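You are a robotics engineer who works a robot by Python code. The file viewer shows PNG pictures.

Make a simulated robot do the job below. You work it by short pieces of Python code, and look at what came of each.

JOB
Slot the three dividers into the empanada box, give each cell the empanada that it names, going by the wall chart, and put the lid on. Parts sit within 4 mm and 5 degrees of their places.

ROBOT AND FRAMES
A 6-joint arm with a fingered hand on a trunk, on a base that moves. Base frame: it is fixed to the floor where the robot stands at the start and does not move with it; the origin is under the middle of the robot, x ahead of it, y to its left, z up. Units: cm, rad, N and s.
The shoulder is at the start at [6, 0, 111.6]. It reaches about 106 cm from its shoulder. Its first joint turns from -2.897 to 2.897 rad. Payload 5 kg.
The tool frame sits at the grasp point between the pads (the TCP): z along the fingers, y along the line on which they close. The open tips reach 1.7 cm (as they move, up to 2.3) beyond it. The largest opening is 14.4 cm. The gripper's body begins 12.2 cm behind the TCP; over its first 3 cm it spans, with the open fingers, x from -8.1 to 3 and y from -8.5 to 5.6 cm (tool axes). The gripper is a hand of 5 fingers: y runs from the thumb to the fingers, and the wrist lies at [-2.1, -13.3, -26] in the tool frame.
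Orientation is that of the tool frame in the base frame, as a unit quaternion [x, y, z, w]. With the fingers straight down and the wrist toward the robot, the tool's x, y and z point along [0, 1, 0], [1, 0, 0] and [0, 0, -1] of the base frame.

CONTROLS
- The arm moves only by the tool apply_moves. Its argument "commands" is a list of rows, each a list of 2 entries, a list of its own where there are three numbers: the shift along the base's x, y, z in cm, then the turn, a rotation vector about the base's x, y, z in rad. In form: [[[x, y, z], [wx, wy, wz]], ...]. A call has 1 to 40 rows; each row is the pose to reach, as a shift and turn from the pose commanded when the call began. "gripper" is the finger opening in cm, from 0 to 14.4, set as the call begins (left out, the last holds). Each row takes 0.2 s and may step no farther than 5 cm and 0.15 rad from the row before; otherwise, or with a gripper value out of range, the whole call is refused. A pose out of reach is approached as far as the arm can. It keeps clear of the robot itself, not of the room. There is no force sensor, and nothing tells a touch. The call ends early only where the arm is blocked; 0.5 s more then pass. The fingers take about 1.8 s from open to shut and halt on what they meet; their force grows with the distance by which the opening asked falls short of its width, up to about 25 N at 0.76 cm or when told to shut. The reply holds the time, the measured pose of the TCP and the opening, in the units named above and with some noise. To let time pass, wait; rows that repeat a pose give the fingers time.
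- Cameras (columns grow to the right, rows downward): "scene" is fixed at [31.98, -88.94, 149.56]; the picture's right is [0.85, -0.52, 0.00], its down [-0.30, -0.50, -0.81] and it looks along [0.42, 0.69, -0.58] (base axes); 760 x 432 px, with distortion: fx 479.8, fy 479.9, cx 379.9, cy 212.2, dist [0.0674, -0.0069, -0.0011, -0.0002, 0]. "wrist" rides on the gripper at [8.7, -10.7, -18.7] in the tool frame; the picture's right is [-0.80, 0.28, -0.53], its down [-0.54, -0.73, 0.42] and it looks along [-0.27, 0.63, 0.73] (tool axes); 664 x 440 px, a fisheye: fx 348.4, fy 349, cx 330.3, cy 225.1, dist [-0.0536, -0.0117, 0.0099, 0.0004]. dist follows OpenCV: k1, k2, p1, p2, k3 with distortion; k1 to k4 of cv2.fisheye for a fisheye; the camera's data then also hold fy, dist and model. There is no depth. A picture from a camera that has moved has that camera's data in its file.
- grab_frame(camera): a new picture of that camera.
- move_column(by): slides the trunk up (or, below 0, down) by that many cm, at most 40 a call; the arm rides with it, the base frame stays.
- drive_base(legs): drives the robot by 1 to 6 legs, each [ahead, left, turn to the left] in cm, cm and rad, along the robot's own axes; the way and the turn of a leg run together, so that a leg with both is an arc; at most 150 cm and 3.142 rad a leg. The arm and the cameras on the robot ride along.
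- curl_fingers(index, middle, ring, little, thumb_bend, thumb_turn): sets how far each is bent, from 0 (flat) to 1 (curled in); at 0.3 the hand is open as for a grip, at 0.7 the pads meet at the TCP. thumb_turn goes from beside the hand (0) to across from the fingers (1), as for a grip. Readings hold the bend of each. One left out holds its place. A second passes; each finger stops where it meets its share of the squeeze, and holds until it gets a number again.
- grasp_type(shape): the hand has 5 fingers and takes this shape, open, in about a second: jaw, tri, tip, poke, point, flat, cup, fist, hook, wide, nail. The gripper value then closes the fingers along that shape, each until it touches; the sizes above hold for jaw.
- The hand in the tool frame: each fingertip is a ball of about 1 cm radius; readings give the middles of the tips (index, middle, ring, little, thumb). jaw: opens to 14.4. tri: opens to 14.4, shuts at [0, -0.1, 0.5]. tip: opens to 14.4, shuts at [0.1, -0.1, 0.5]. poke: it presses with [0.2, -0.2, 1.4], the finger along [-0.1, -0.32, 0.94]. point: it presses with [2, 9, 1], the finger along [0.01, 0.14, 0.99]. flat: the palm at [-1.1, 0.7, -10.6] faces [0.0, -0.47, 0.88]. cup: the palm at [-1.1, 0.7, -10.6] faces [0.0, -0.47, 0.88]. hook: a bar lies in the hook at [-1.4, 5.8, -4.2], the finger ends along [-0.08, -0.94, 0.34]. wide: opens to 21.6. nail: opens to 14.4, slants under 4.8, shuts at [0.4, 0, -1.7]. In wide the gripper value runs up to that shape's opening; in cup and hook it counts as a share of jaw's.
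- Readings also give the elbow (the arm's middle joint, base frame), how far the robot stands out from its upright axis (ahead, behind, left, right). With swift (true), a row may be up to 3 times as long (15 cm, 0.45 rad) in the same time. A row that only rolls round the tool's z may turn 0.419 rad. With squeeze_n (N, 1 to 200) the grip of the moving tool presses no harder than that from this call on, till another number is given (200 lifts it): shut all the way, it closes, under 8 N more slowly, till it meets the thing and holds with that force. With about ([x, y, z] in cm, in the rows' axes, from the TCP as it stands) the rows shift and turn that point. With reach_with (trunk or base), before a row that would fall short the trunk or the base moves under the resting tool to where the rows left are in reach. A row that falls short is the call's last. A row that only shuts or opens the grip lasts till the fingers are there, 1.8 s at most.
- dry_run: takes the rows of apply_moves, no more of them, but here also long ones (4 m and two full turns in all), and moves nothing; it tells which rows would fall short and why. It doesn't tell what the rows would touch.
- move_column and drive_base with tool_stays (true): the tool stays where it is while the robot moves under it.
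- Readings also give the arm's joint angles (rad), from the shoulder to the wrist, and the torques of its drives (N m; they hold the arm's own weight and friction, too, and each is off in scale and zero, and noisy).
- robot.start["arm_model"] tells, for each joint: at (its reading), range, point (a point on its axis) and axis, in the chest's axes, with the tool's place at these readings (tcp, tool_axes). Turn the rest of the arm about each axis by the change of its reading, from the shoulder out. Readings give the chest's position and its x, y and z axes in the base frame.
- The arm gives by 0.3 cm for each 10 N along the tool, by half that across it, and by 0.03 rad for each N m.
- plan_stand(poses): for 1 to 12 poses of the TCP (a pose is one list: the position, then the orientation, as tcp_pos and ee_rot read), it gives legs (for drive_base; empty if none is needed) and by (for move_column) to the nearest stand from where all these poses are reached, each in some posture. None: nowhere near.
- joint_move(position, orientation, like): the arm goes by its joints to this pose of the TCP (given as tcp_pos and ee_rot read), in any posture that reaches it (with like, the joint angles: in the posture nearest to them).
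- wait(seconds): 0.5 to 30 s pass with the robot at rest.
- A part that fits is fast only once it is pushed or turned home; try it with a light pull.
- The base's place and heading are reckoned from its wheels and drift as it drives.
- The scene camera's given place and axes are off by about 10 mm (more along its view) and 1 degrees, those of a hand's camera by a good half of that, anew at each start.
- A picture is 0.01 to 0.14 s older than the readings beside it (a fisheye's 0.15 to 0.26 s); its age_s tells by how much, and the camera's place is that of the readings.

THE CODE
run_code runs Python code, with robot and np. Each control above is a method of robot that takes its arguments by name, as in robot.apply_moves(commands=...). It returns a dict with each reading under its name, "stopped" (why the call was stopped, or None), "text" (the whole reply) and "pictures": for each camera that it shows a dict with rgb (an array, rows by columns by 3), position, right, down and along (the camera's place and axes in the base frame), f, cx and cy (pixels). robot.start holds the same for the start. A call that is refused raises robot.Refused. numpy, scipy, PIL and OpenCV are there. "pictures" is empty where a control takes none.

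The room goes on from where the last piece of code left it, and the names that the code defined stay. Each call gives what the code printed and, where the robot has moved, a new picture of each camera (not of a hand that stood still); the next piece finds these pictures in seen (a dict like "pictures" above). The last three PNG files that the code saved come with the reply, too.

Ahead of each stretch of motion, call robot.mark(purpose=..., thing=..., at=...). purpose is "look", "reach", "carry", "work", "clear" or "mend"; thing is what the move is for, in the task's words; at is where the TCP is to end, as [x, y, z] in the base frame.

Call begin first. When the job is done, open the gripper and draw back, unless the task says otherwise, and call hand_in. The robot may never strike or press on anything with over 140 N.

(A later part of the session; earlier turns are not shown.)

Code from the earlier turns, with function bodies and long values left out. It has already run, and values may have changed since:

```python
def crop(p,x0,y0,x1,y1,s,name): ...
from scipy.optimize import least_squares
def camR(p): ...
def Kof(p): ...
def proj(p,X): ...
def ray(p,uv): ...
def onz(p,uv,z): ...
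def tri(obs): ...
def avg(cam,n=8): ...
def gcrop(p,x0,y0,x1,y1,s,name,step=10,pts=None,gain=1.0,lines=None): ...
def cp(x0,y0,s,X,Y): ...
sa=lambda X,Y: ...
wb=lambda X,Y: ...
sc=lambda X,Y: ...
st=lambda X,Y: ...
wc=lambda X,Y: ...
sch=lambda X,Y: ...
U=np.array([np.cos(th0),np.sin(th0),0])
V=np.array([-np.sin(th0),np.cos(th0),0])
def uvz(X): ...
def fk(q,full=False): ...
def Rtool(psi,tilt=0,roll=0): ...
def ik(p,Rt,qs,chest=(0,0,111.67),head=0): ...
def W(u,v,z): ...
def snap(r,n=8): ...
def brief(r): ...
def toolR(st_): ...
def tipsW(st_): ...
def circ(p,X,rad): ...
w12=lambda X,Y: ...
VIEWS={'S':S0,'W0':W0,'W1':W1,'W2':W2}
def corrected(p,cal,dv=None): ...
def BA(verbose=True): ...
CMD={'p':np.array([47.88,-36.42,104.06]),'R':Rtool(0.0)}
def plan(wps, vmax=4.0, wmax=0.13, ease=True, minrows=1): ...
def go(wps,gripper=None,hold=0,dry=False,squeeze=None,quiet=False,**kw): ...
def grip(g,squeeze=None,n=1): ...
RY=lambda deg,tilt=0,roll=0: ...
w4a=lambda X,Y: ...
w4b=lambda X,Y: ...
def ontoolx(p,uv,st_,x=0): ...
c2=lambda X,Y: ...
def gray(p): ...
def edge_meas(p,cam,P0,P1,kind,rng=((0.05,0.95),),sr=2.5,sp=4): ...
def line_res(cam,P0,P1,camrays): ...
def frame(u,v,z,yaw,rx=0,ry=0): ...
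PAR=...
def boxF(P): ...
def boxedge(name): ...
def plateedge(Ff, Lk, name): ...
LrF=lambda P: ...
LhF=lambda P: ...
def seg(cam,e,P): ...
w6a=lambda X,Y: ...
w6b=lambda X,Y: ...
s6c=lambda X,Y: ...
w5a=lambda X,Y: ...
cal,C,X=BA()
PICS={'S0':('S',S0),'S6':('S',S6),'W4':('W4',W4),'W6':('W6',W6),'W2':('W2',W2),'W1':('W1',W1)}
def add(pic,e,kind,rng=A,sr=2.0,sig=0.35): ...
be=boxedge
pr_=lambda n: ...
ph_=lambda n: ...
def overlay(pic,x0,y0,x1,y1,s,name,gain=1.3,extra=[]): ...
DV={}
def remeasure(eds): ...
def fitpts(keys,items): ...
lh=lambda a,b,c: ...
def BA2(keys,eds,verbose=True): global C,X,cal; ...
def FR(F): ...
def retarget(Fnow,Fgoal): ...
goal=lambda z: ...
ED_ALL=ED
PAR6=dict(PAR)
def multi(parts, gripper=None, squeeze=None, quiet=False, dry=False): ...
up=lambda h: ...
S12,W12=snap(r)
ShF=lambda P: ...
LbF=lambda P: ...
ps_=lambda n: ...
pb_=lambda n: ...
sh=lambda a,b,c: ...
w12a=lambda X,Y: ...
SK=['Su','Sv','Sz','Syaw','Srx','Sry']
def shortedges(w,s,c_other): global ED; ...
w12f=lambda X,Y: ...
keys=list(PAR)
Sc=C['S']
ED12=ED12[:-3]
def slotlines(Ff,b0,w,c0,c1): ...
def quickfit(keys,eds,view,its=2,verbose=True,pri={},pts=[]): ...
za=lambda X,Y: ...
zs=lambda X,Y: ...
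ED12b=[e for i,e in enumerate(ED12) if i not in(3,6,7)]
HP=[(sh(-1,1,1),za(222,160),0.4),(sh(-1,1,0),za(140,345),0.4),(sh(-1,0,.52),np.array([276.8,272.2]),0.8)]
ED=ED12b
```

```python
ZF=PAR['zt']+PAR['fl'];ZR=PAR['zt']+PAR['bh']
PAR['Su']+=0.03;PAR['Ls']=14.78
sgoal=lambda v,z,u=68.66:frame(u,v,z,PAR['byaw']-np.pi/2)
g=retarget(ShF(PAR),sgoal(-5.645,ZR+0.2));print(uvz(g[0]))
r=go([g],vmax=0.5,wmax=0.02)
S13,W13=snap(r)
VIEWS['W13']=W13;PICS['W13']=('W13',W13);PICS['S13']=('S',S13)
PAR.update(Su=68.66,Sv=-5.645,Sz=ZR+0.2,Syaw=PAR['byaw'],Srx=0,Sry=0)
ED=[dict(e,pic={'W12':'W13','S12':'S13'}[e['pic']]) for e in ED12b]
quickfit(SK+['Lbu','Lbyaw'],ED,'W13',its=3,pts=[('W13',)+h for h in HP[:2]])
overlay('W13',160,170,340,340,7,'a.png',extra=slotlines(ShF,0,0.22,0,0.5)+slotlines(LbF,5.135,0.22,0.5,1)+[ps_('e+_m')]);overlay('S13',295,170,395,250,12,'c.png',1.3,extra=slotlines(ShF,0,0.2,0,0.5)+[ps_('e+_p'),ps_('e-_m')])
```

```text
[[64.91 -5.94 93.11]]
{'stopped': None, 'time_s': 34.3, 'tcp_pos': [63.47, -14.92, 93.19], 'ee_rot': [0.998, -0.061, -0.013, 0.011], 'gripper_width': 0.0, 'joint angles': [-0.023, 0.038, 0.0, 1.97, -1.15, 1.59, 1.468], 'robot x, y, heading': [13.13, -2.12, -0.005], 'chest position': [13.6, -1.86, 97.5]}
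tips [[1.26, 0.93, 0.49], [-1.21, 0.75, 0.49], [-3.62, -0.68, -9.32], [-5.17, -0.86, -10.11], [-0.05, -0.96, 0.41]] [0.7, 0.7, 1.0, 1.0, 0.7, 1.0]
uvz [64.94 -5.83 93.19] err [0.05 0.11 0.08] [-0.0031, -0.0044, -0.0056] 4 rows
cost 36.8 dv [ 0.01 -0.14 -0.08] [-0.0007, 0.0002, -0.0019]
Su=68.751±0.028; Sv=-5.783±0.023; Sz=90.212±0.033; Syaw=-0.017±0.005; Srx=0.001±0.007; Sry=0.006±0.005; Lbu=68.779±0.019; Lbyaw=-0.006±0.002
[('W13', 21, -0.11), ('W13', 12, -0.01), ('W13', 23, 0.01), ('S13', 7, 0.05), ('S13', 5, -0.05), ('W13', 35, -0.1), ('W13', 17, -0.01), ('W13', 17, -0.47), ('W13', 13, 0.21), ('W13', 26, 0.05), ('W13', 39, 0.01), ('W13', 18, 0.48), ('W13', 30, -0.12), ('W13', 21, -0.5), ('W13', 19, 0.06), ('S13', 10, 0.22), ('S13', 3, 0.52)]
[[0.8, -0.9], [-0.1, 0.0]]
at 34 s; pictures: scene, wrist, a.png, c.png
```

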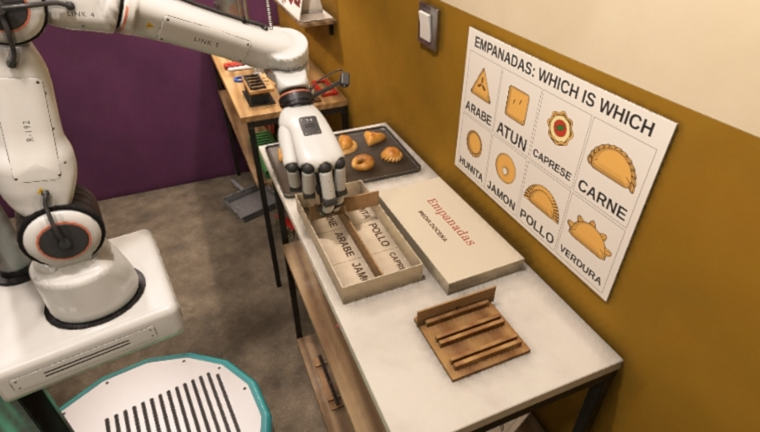

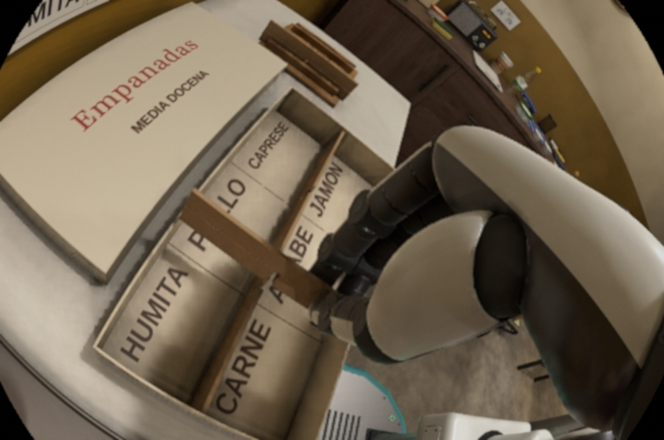

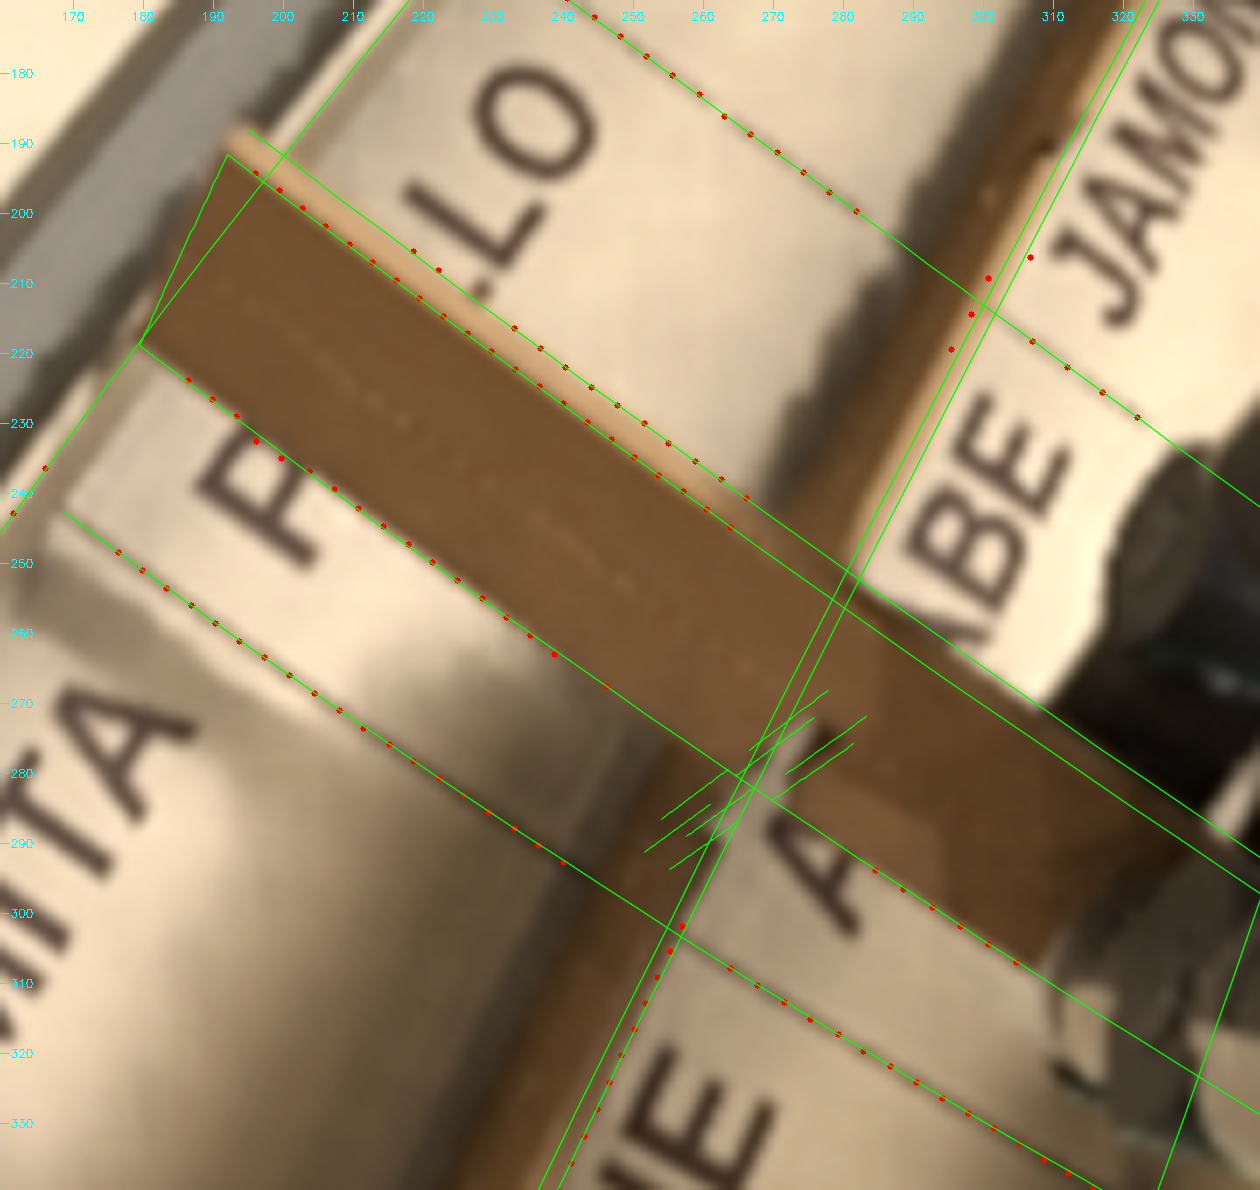

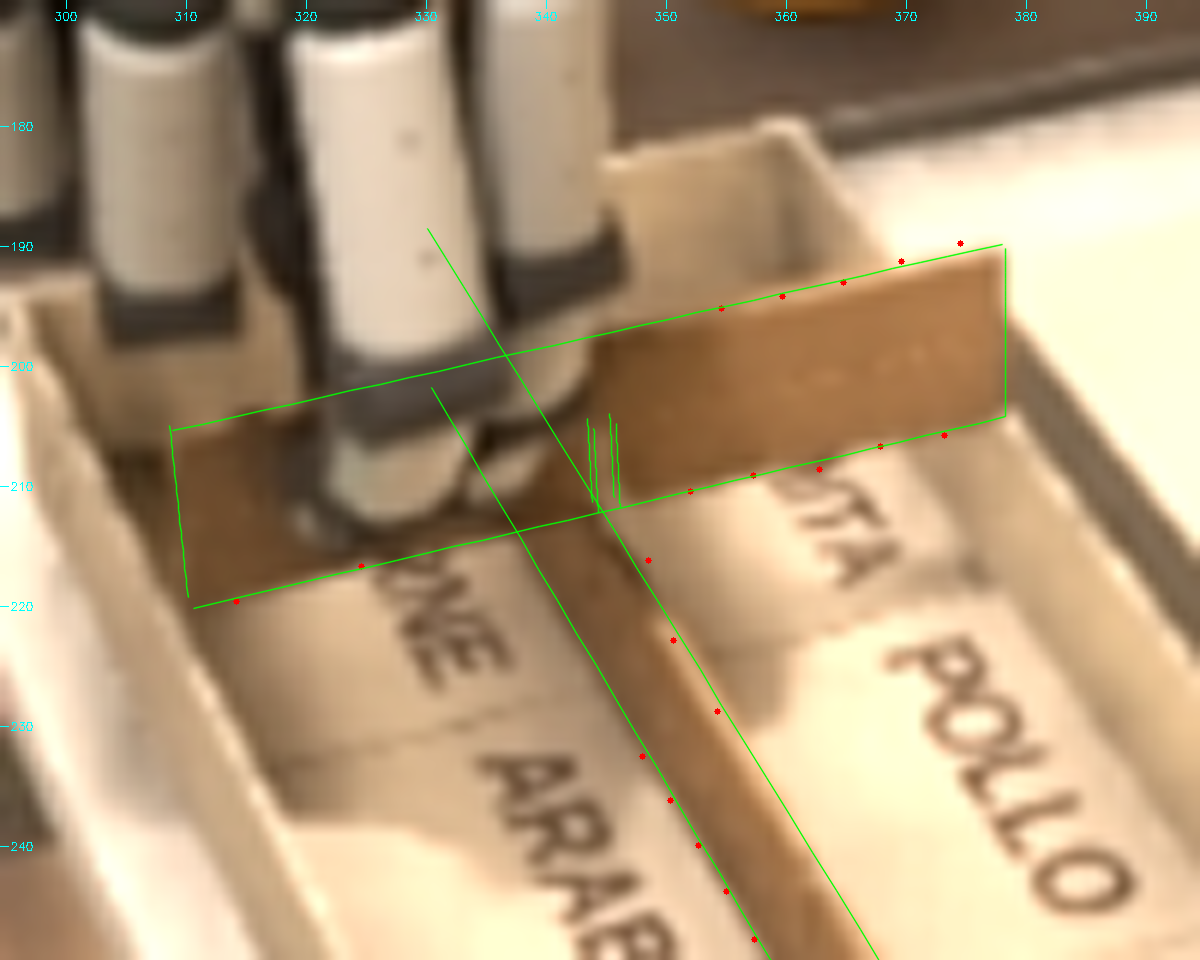

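```python
g1=retarget(ShF(PAR),sgoal(-5.645,PAR['Sz']+0.03,68.62));g2=retarget(ShF(PAR),sgoal(-5.645,ZR-1.3,68.64))
r=multi([([g1],dict(minrows=2,ease=False)),([g2],dict(vmax=0.4,ease=False))])
def shortcheck(r,tag,v,z,extra_long=True,c=1):
    global ED
    s,w=snap(r);VIEWS['W'+tag]=w;PICS['W'+tag]=('W'+tag,w);PICS['S'+tag]=('S',s)
    PAR.update(Su=68.66,Sv=v,Sz=z,Syaw=PAR['byaw'],Srx=0,Sry=0)
    ED=[dict(e,pic={'W12':'W'+tag,'S12':'S'+tag}[e['pic']]) for e in ED12b]
    quickfit(SK+['Lbu','Lbyaw'],ED,'W'+tag,its=3,pts=[('W'+tag,)+h for h in HP[:1]])
    overlay('W'+tag,160,170,340,340,7,'a.png',extra=[ps_('e+_m')]);overlay('S'+tag,295,170,395,250,12,'c.png',1.3,extra=[ps_('e+_p'),ps_('e-_m')])
shortcheck(r,'14',-5.645,ZR-1.3);print(ZR-1.3)
```

```text
{'stopped': None, 'time_s': 35.7, 'tcp_pos': [63.37, -14.96, 91.92], 'ee_rot': [0.998, -0.052, -0.018, 0.012], 'gripper_width': 0.0, 'joint angles': [-0.026, 0.054, 0.0, 1.988, -1.15, 1.56, 1.489], 'robot x, y, heading': [13.13, -2.12, -0.005], 'chest position': [13.61, -1.86, 97.5]}
tips [[1.26, 0.93, 0.49], [-1.21, 0.75, 0.49], [-3.62, -0.68, -9.32], [-5.17, -0.86, -10.11], [-0.05, -0.96, 0.41]] [0.7, 0.7, 1.0, 1.0, 0.7, 1.0]
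uvz [64.85 -5.88 91.92] err [ 0.04 -0.04  0.16] [0.0014, 0.0043, -0.0016] 6 rows
cost 49.4 dv [-0.12 -0.03 -0.13] [-0.007, -0.0007, 0.0011]
Su=68.529±0.045; Sv=-5.738±0.023; Sz=88.893±0.032; Syaw=-0.004±0.005; Srx=-0.016±0.007; Sry=-0.004±0.006; Lbu=68.668±0.019; Lbyaw=-0.003±0.002
[('W14', 21, -0.11), ('W14', 14, 0.04), ('W14', 18, -0.03), ('S14', 7, -0.04), ('S14', 5, -0.15), ('W14', 36, -0.31), ('W14', 18, -0.19), ('W14', 8, 0.24), ('W14', 15, 0.13), ('W14', 54, -0.33), ('W14', 42, 0.22), ('W14', 18, 0.63), ('W14', 31, -0.21), ('W14', 19, -0.51), ('W14', 20, 0.25), ('S14', 10, -0.25), ('S14', 2, 0.0)]
[[0.4, -0.8]]
88.86182193896296
at 36 s; pictures: scene, wrist, a.png, c.png
```

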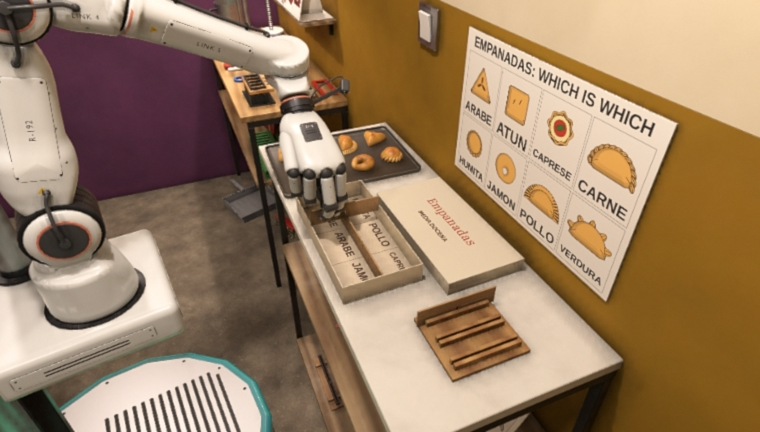

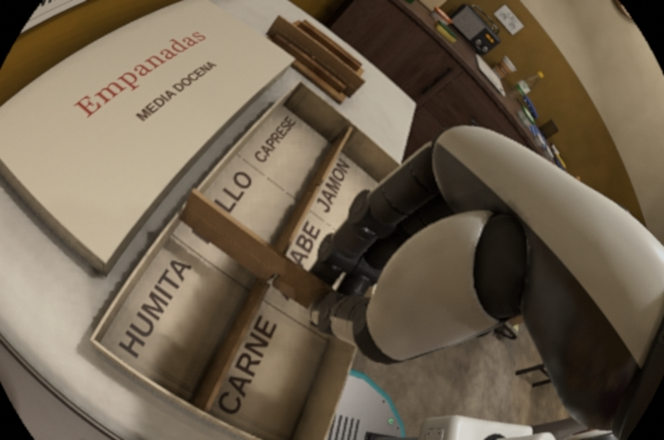

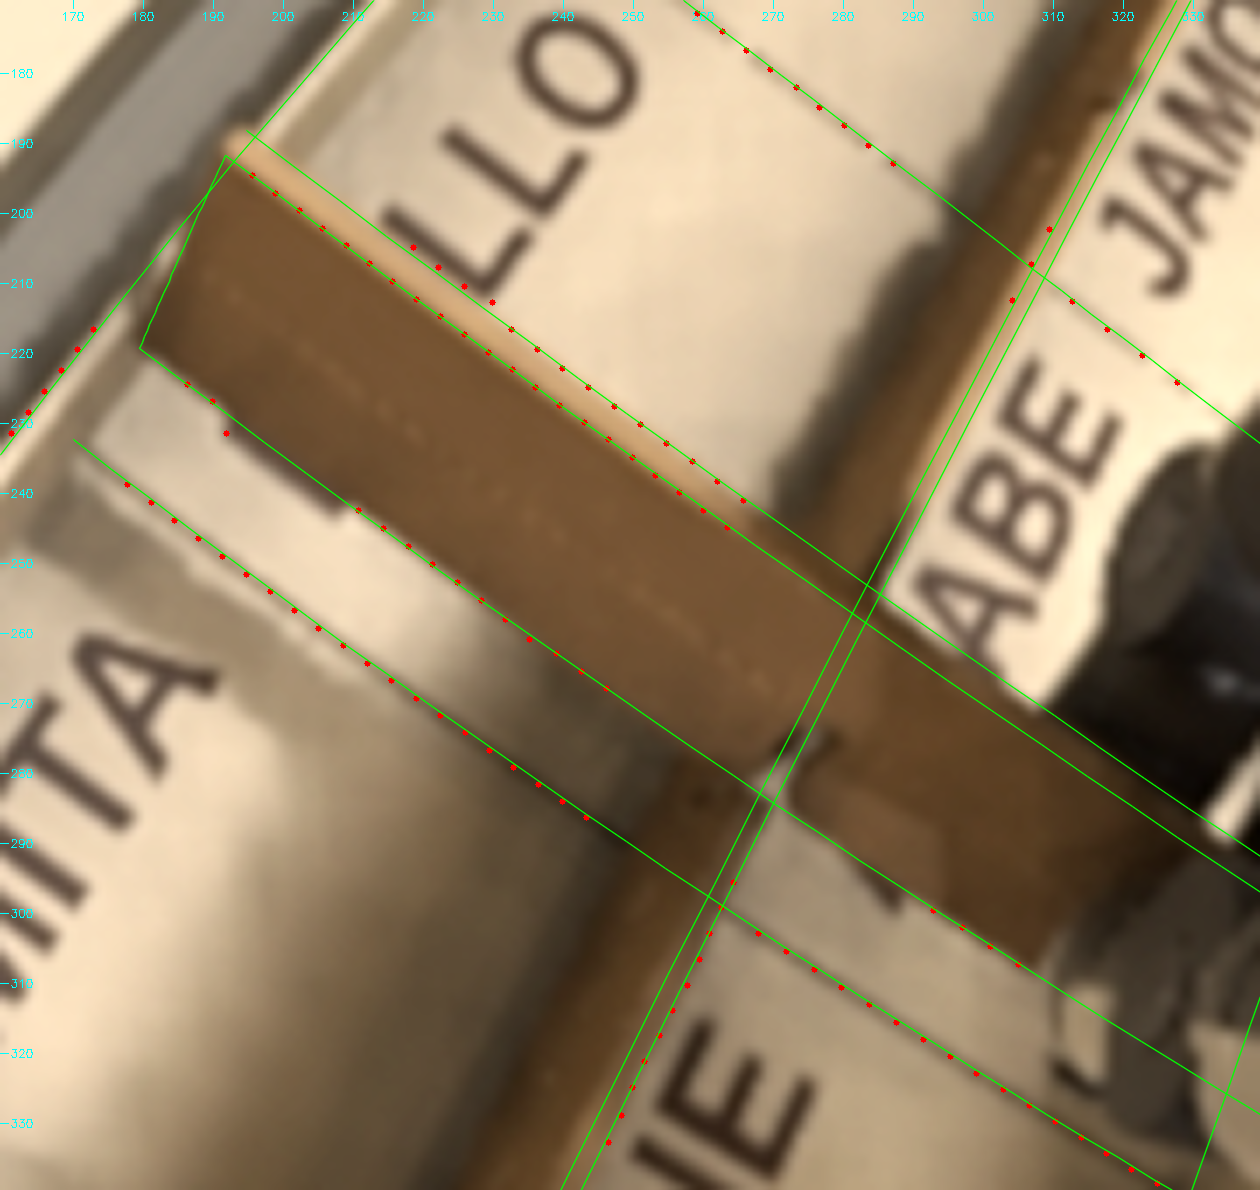

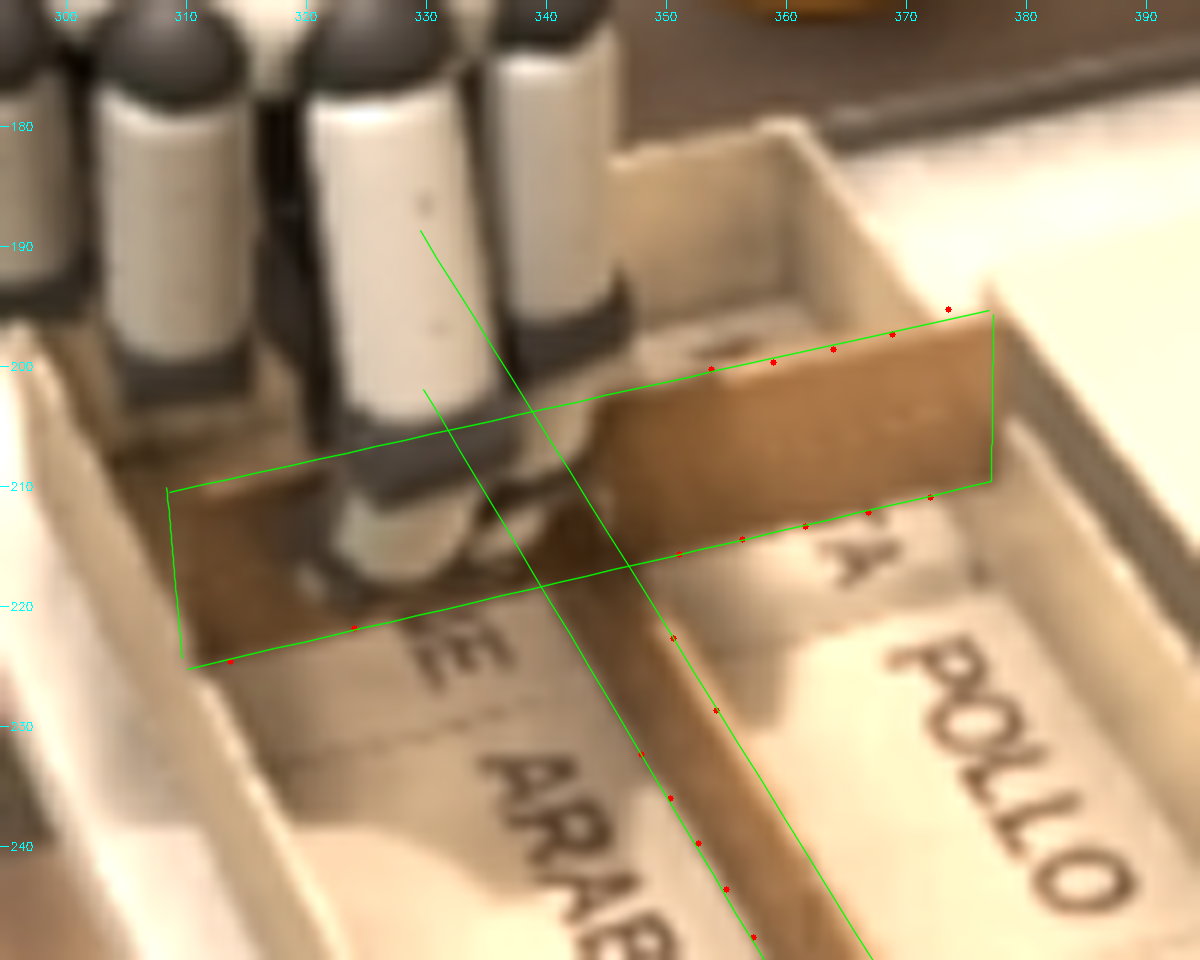

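```python
robot.mark(purpose='work',thing='first short divider',at=(CMD['p']+[0,0,-2.7]).round(1).tolist())
dz=(ZF-0.03)-PAR['Sz']-0.03
p=CMD['p']+0.07*V+0.04*U
r=go([(p+[0,0,-0.4],CMD['R']),(p+[0,0,dz],CMD['R'])],vmax=0.55)
for e in ED12b:
    if e is ED12b[9]: print(e['rng'],e['kind'])
ED12b[9]=dict(ED12b[9],e=be('F_rim'),kind='bright')
shortcheck(r,'15',-5.66,ZF);print(ZF)
```

```text
{'stopped': None, 'time_s': 37.5, 'tcp_pos': [63.54, -14.86, 89.11], 'ee_rot': [0.998, -0.053, -0.016, 0.014], 'gripper_width': 0.0, 'joint angles': [-0.028, 0.084, 0.0, 2.025, -1.138, 1.496, 1.562], 'robot x, y, heading': [13.13, -2.12, -0.005], 'chest position': [13.6, -1.86, 97.5]}
tips [[1.26, 0.93, 0.49], [-1.21, 0.75, 0.49], [-3.62, -0.68, -9.32], [-5.17, -0.86, -10.11], [-0.05, -0.96, 0.41]] [0.7, 0.7, 1.0, 1.0, 0.7, 1.0]
uvz [65.   -5.76 89.11] err [ 0.16 -0.01  0.08] [-0.0028, 0.0005, -0.0035] 7 rows
((0.03, 0.3), (0.55, 0.95)) step
cost 74.6 dv [-0.06 -0.21  0.07] [0.0015, -0.0015, 0.0003]
Su=68.673±0.066; Sv=-5.795±0.031; Sz=86.426±0.041; Syaw=-0.007±0.007; Srx=-0.017±0.008; Sry=-0.041±0.009; Lbu=68.684±0.017; Lbyaw=0.001±0.002
[('W15', 21, -0.14), ('W15', 14, 0.17), ('W15', 3, 0.1), ('S15', 6, 0.11), ('S15', 5, -0.29), ('W15', 33, -0.63), ('W15', 19, 0.23), ('W15', 10, 0.35), ('W15', 14, -0.15), ('W15', 57, -0.11), ('W15', 44, 0.19), ('W15', 19, 0.52), ('W15', 21, -0.11), ('W15', 25, 0.02), ('W15', 25, 0.49), ('S15', 9, -0.16), ('S15', 3, -0.02)]
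[[0.7, -2.5]]
86.2183835051354
at 38 s; pictures: scene, wrist, a.png, c.png
```

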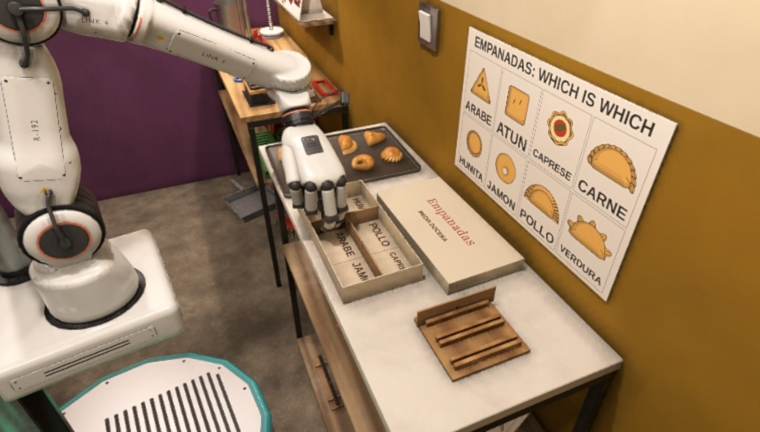

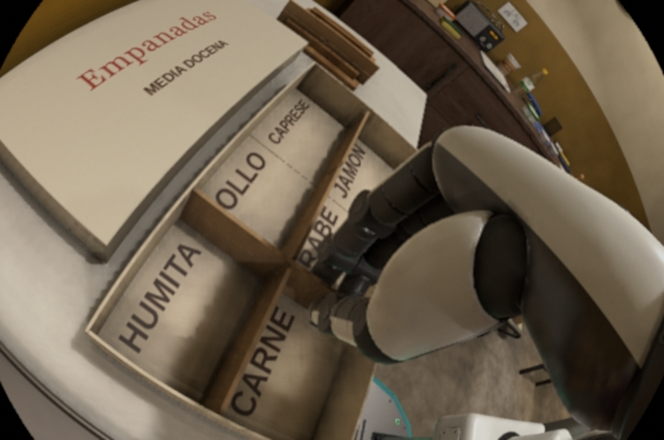

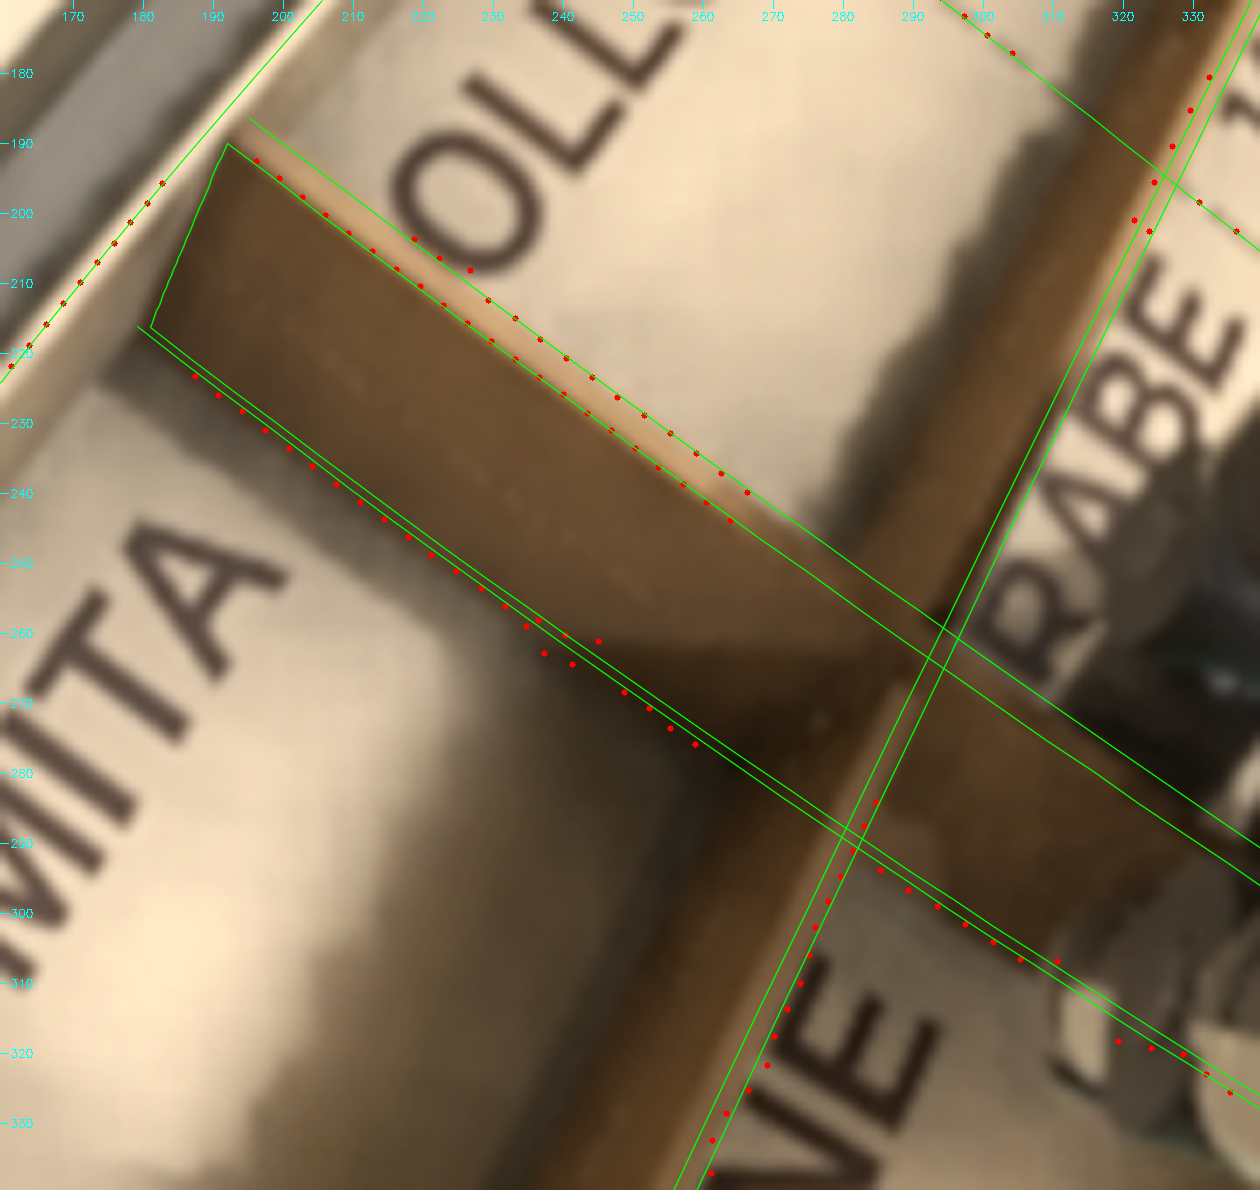

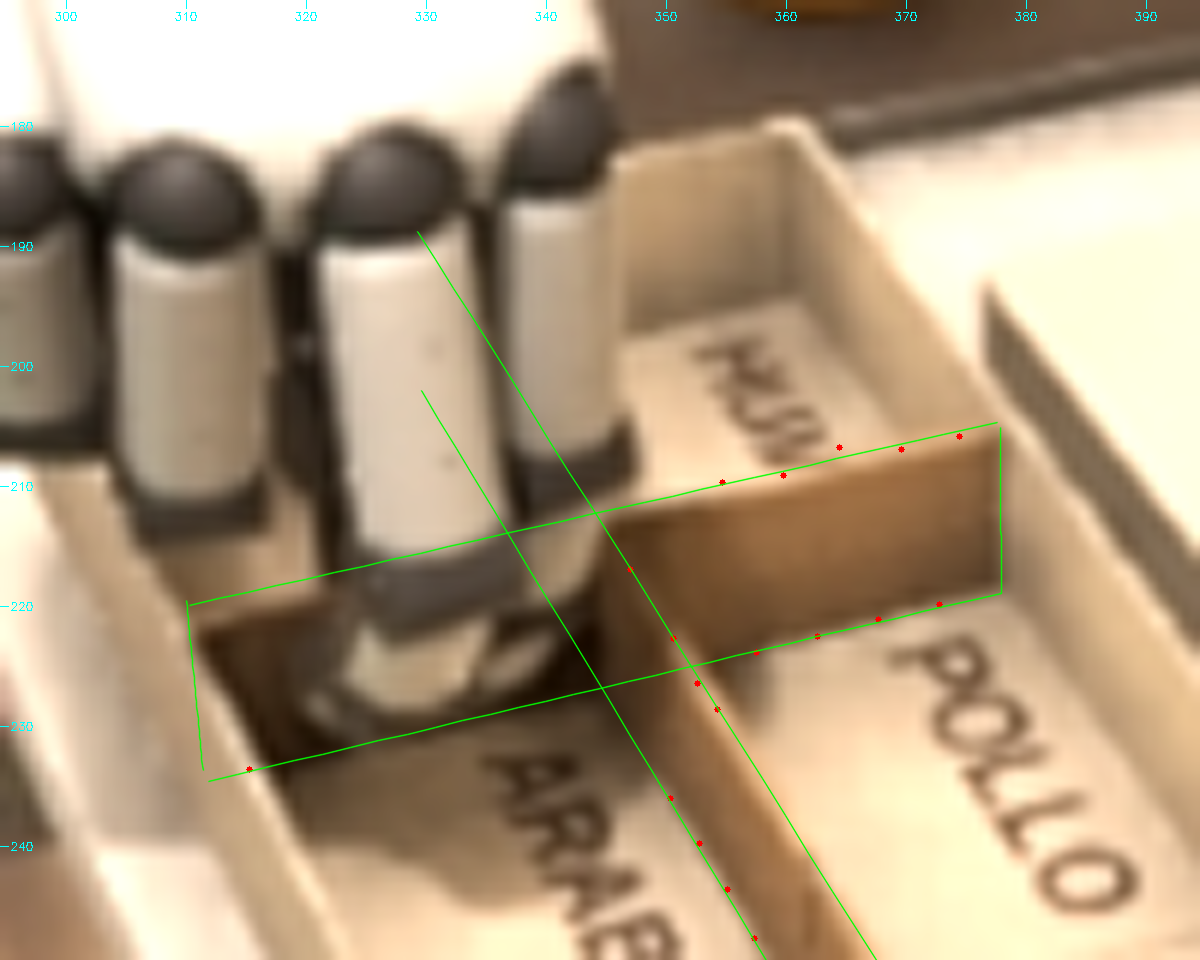

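```python
robot.mark(purpose='clear',thing='first short divider',at=(CMD['p']+[0,0,4]).round(1).tolist())
r=grip(2.0)
print({k:uvz(X[k])[0] for k in('s2tF','s2tN','s1tF')})
s1v=-36.17;s1u=77.52
gp=W(s1u-3.75,s1v,89.8)
robot.mark(purpose='reach',thing='second short divider',at=gp.round(1).tolist())
r=multi([([up(3.3)],dict(vmax=1.5,ease=False)),([(W(65.6,-8.5,94.3),RY(-89.6)),(W(72.8,-33,94.8),RY(-90.1)),(gp+[0,0,3.2],RY(-90.1))],dict(vmax=4)),([(gp,RY(-90.1))],dict(vmax=1.3))])
S16,W16=snap(r,6)
gcrop(W16,100,150,500,440,3.5,'a.png',gain=1.7,pts=proj(corrected(W16,cal),tipsW(r)))
gcrop(S16,285,165,435,310,8,'c.png',gain=1.2)
```

```text
{'stopped': None, 'time_s': 39.0, 'tcp_pos': [63.44, -14.82, 88.95], 'ee_rot': [0.998, -0.053, -0.017, 0.014], 'gripper_width': 2.08, 'joint angles': [-0.028, 0.086, 0.0, 2.025, -1.136, 1.494, 1.562], 'robot x, y, heading': [13.12, -2.12, -0.005], 'chest position': [13.6, -1.86, 97.5]}
tips [[1.08, 1.98, 0.59], [-1.25, 2.07, 0.66], [-3.48, -0.94, -8.05], [-5.24, -1.15, -9.11], [0.04, -2.12, 0.4]] [0.65, 0.64, 0.96, 0.98, 0.64, 1.0]
{'s2tF': array([ 84.86, -40.76,  90.33]), 's2tN': array([ 70.1 , -40.68,  90.33]), 's1tF': array([ 84.98, -36.12,  90.32])}
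{'stopped': None, 'time_s': 43.4, 'tcp_pos': [67.93, -46.19, 89.74], 'ee_rot': [0.997, -0.073, -0.002, 0.002], 'gripper_width': 2.09, 'joint angles': [0.564, 0.414, 0.0, 1.564, -1.038, 1.175, 1.18], 'robot x, y, heading': [13.13, -2.12, -0.005], 'chest position': [13.49, -2.04, 97.63]}
tips [[1.08, 1.98, 0.59], [-1.25, 2.07, 0.66], [-3.54, -1.05, -7.92], [-5.2, -1.11, -8.69], [0.04, -2.12, 0.4]] [0.65, 0.64, 0.95, 0.96, 0.64, 1.0]
uvz [ 73.76 -36.16  89.74] err [-0.01  0.01 -0.06] [-0.0037, 0.0043, -0.0031] 17 rows
at 43 s; pictures: scene, wrist, a.png, c.png
```

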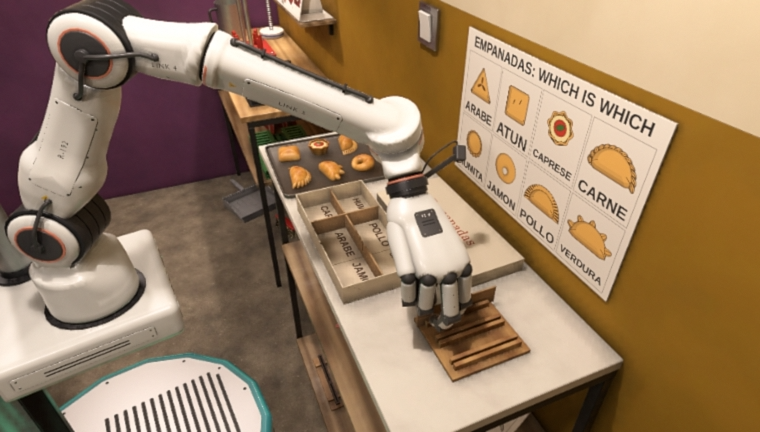

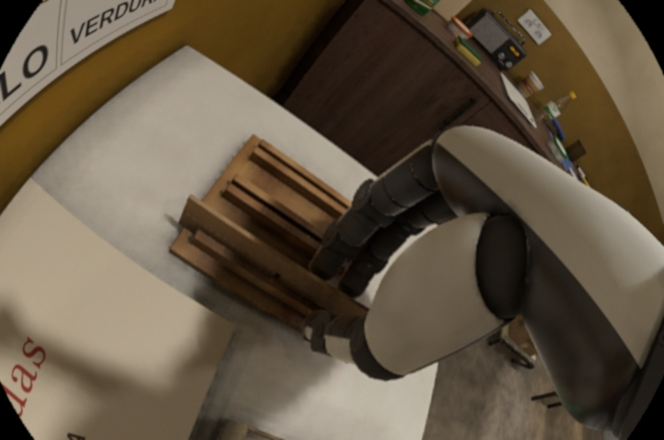

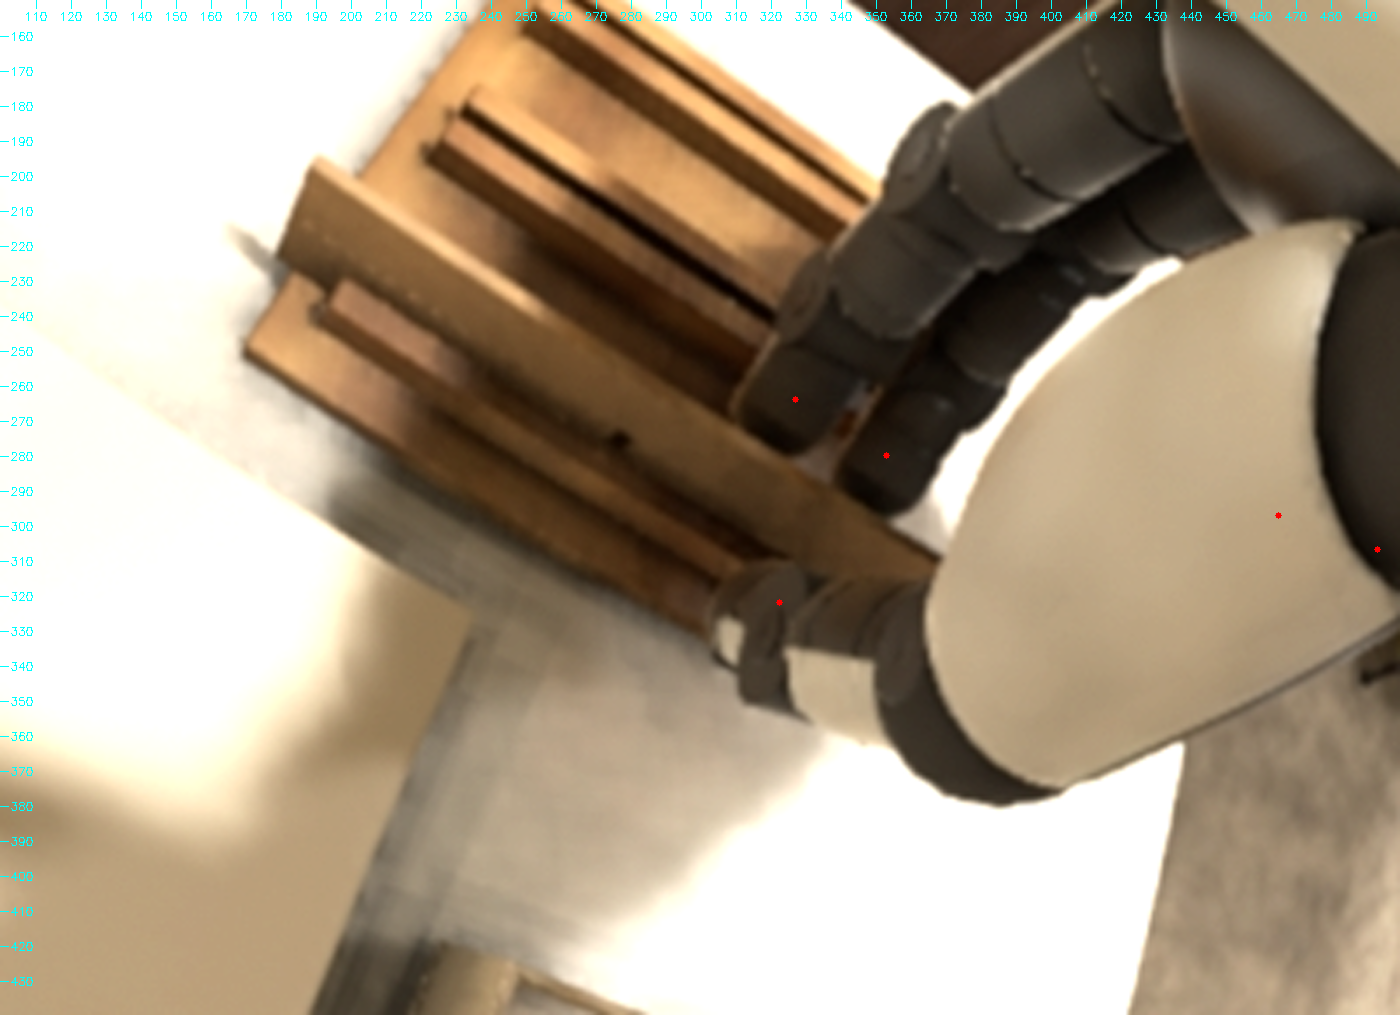

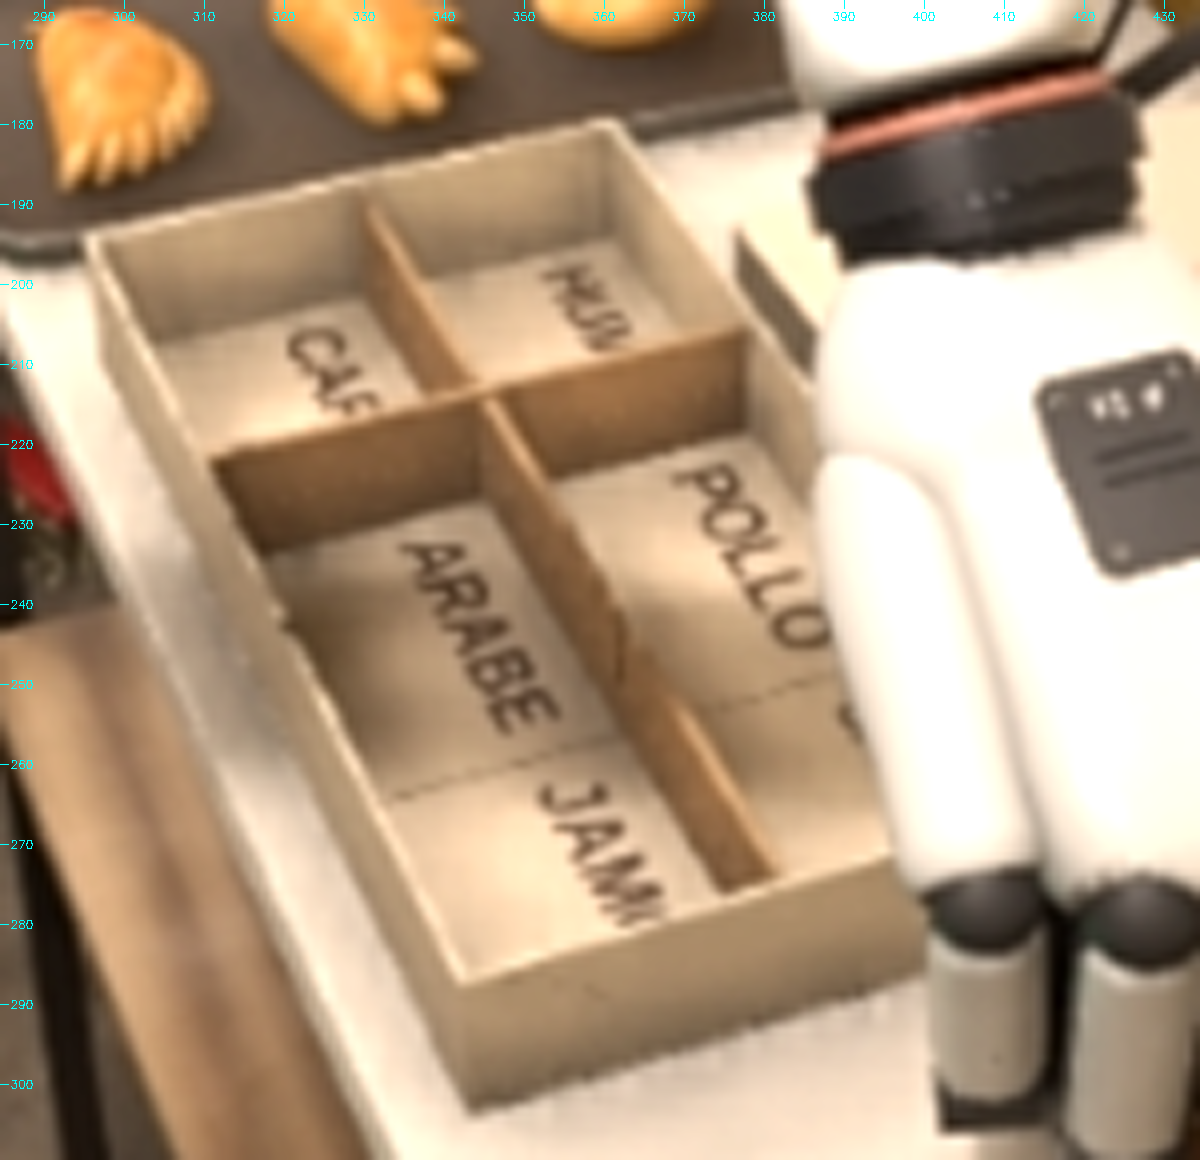

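```python
r=grip(0,squeeze=18)
tv=PAR['bv']-PAR['cl'];tu=PAR['bu']-3.70
robot.mark(purpose='carry',thing='second short divider',at=W(tu,tv,89.1).round(1).tolist())
Rp=RY(-88.6,1.2,0)
r=multi([([up(3.6)],dict(vmax=1.3,ease=False)),([(W(73,-34.3,95.0),RY(-90.1)),(W(66.5,-20,95.3),RY(-89)),(W(tu,tv-0.15,93.6),RY(-88.8))],dict(vmax=3.5))])
S17,W17=snap(r)
gcrop(W17,80,100,400,440,3.6,'a.png',gain=1.4)
gcrop(S17,285,165,435,310,8,'c.png',gain=1.2)
```

```text
{'stopped': None, 'time_s': 44.7, 'tcp_pos': [67.94, -46.13, 89.72], 'ee_rot': [0.997, -0.073, -0.002, 0.002], 'gripper_width': 0.13, 'joint angles': [0.564, 0.414, 0.0, 1.562, -1.038, 1.175, 1.18], 'robot x, y, heading': [13.12, -2.12, -0.005], 'chest position': [13.49, -2.06, 97.62]}
tips [[1.32, 0.91, 0.46], [-1.16, 1.02, 0.48], [-3.47, -0.96, -8.09], [-5.1, -1.06, -8.95], [-0.04, -0.95, 0.41]] [0.7, 0.7, 0.96, 0.97, 0.69, 1.0]
{'stopped': None, 'time_s': 47.9, 'tcp_pos': [62.01, -24.76, 93.73], 'ee_rot': [0.998, -0.059, 0.0, 0.0], 'gripper_width': 0.01, 'joint angles': [0.222, -0.002, 0.0, 1.991, -1.1, 1.395, 1.358], 'robot x, y, heading': [13.13, -2.12, -0.005], 'chest position': [13.58, -1.93, 97.6]}
tips [[1.2, 0.9, 0.56], [-1.22, 0.86, 0.52], [-3.56, -0.72, -9.33], [-5.26, -0.66, -10.05], [-0.01, -0.92, 0.31]] [0.7, 0.7, 1.0, 1.0, 0.7, 1.0]
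uvz [ 64.88 -15.78  93.73] err [0.02 0.27 0.13] [0.0, 0.0, 0.0023] 12 rows
at 48 s; pictures: scene, wrist, a.png, c.png
```

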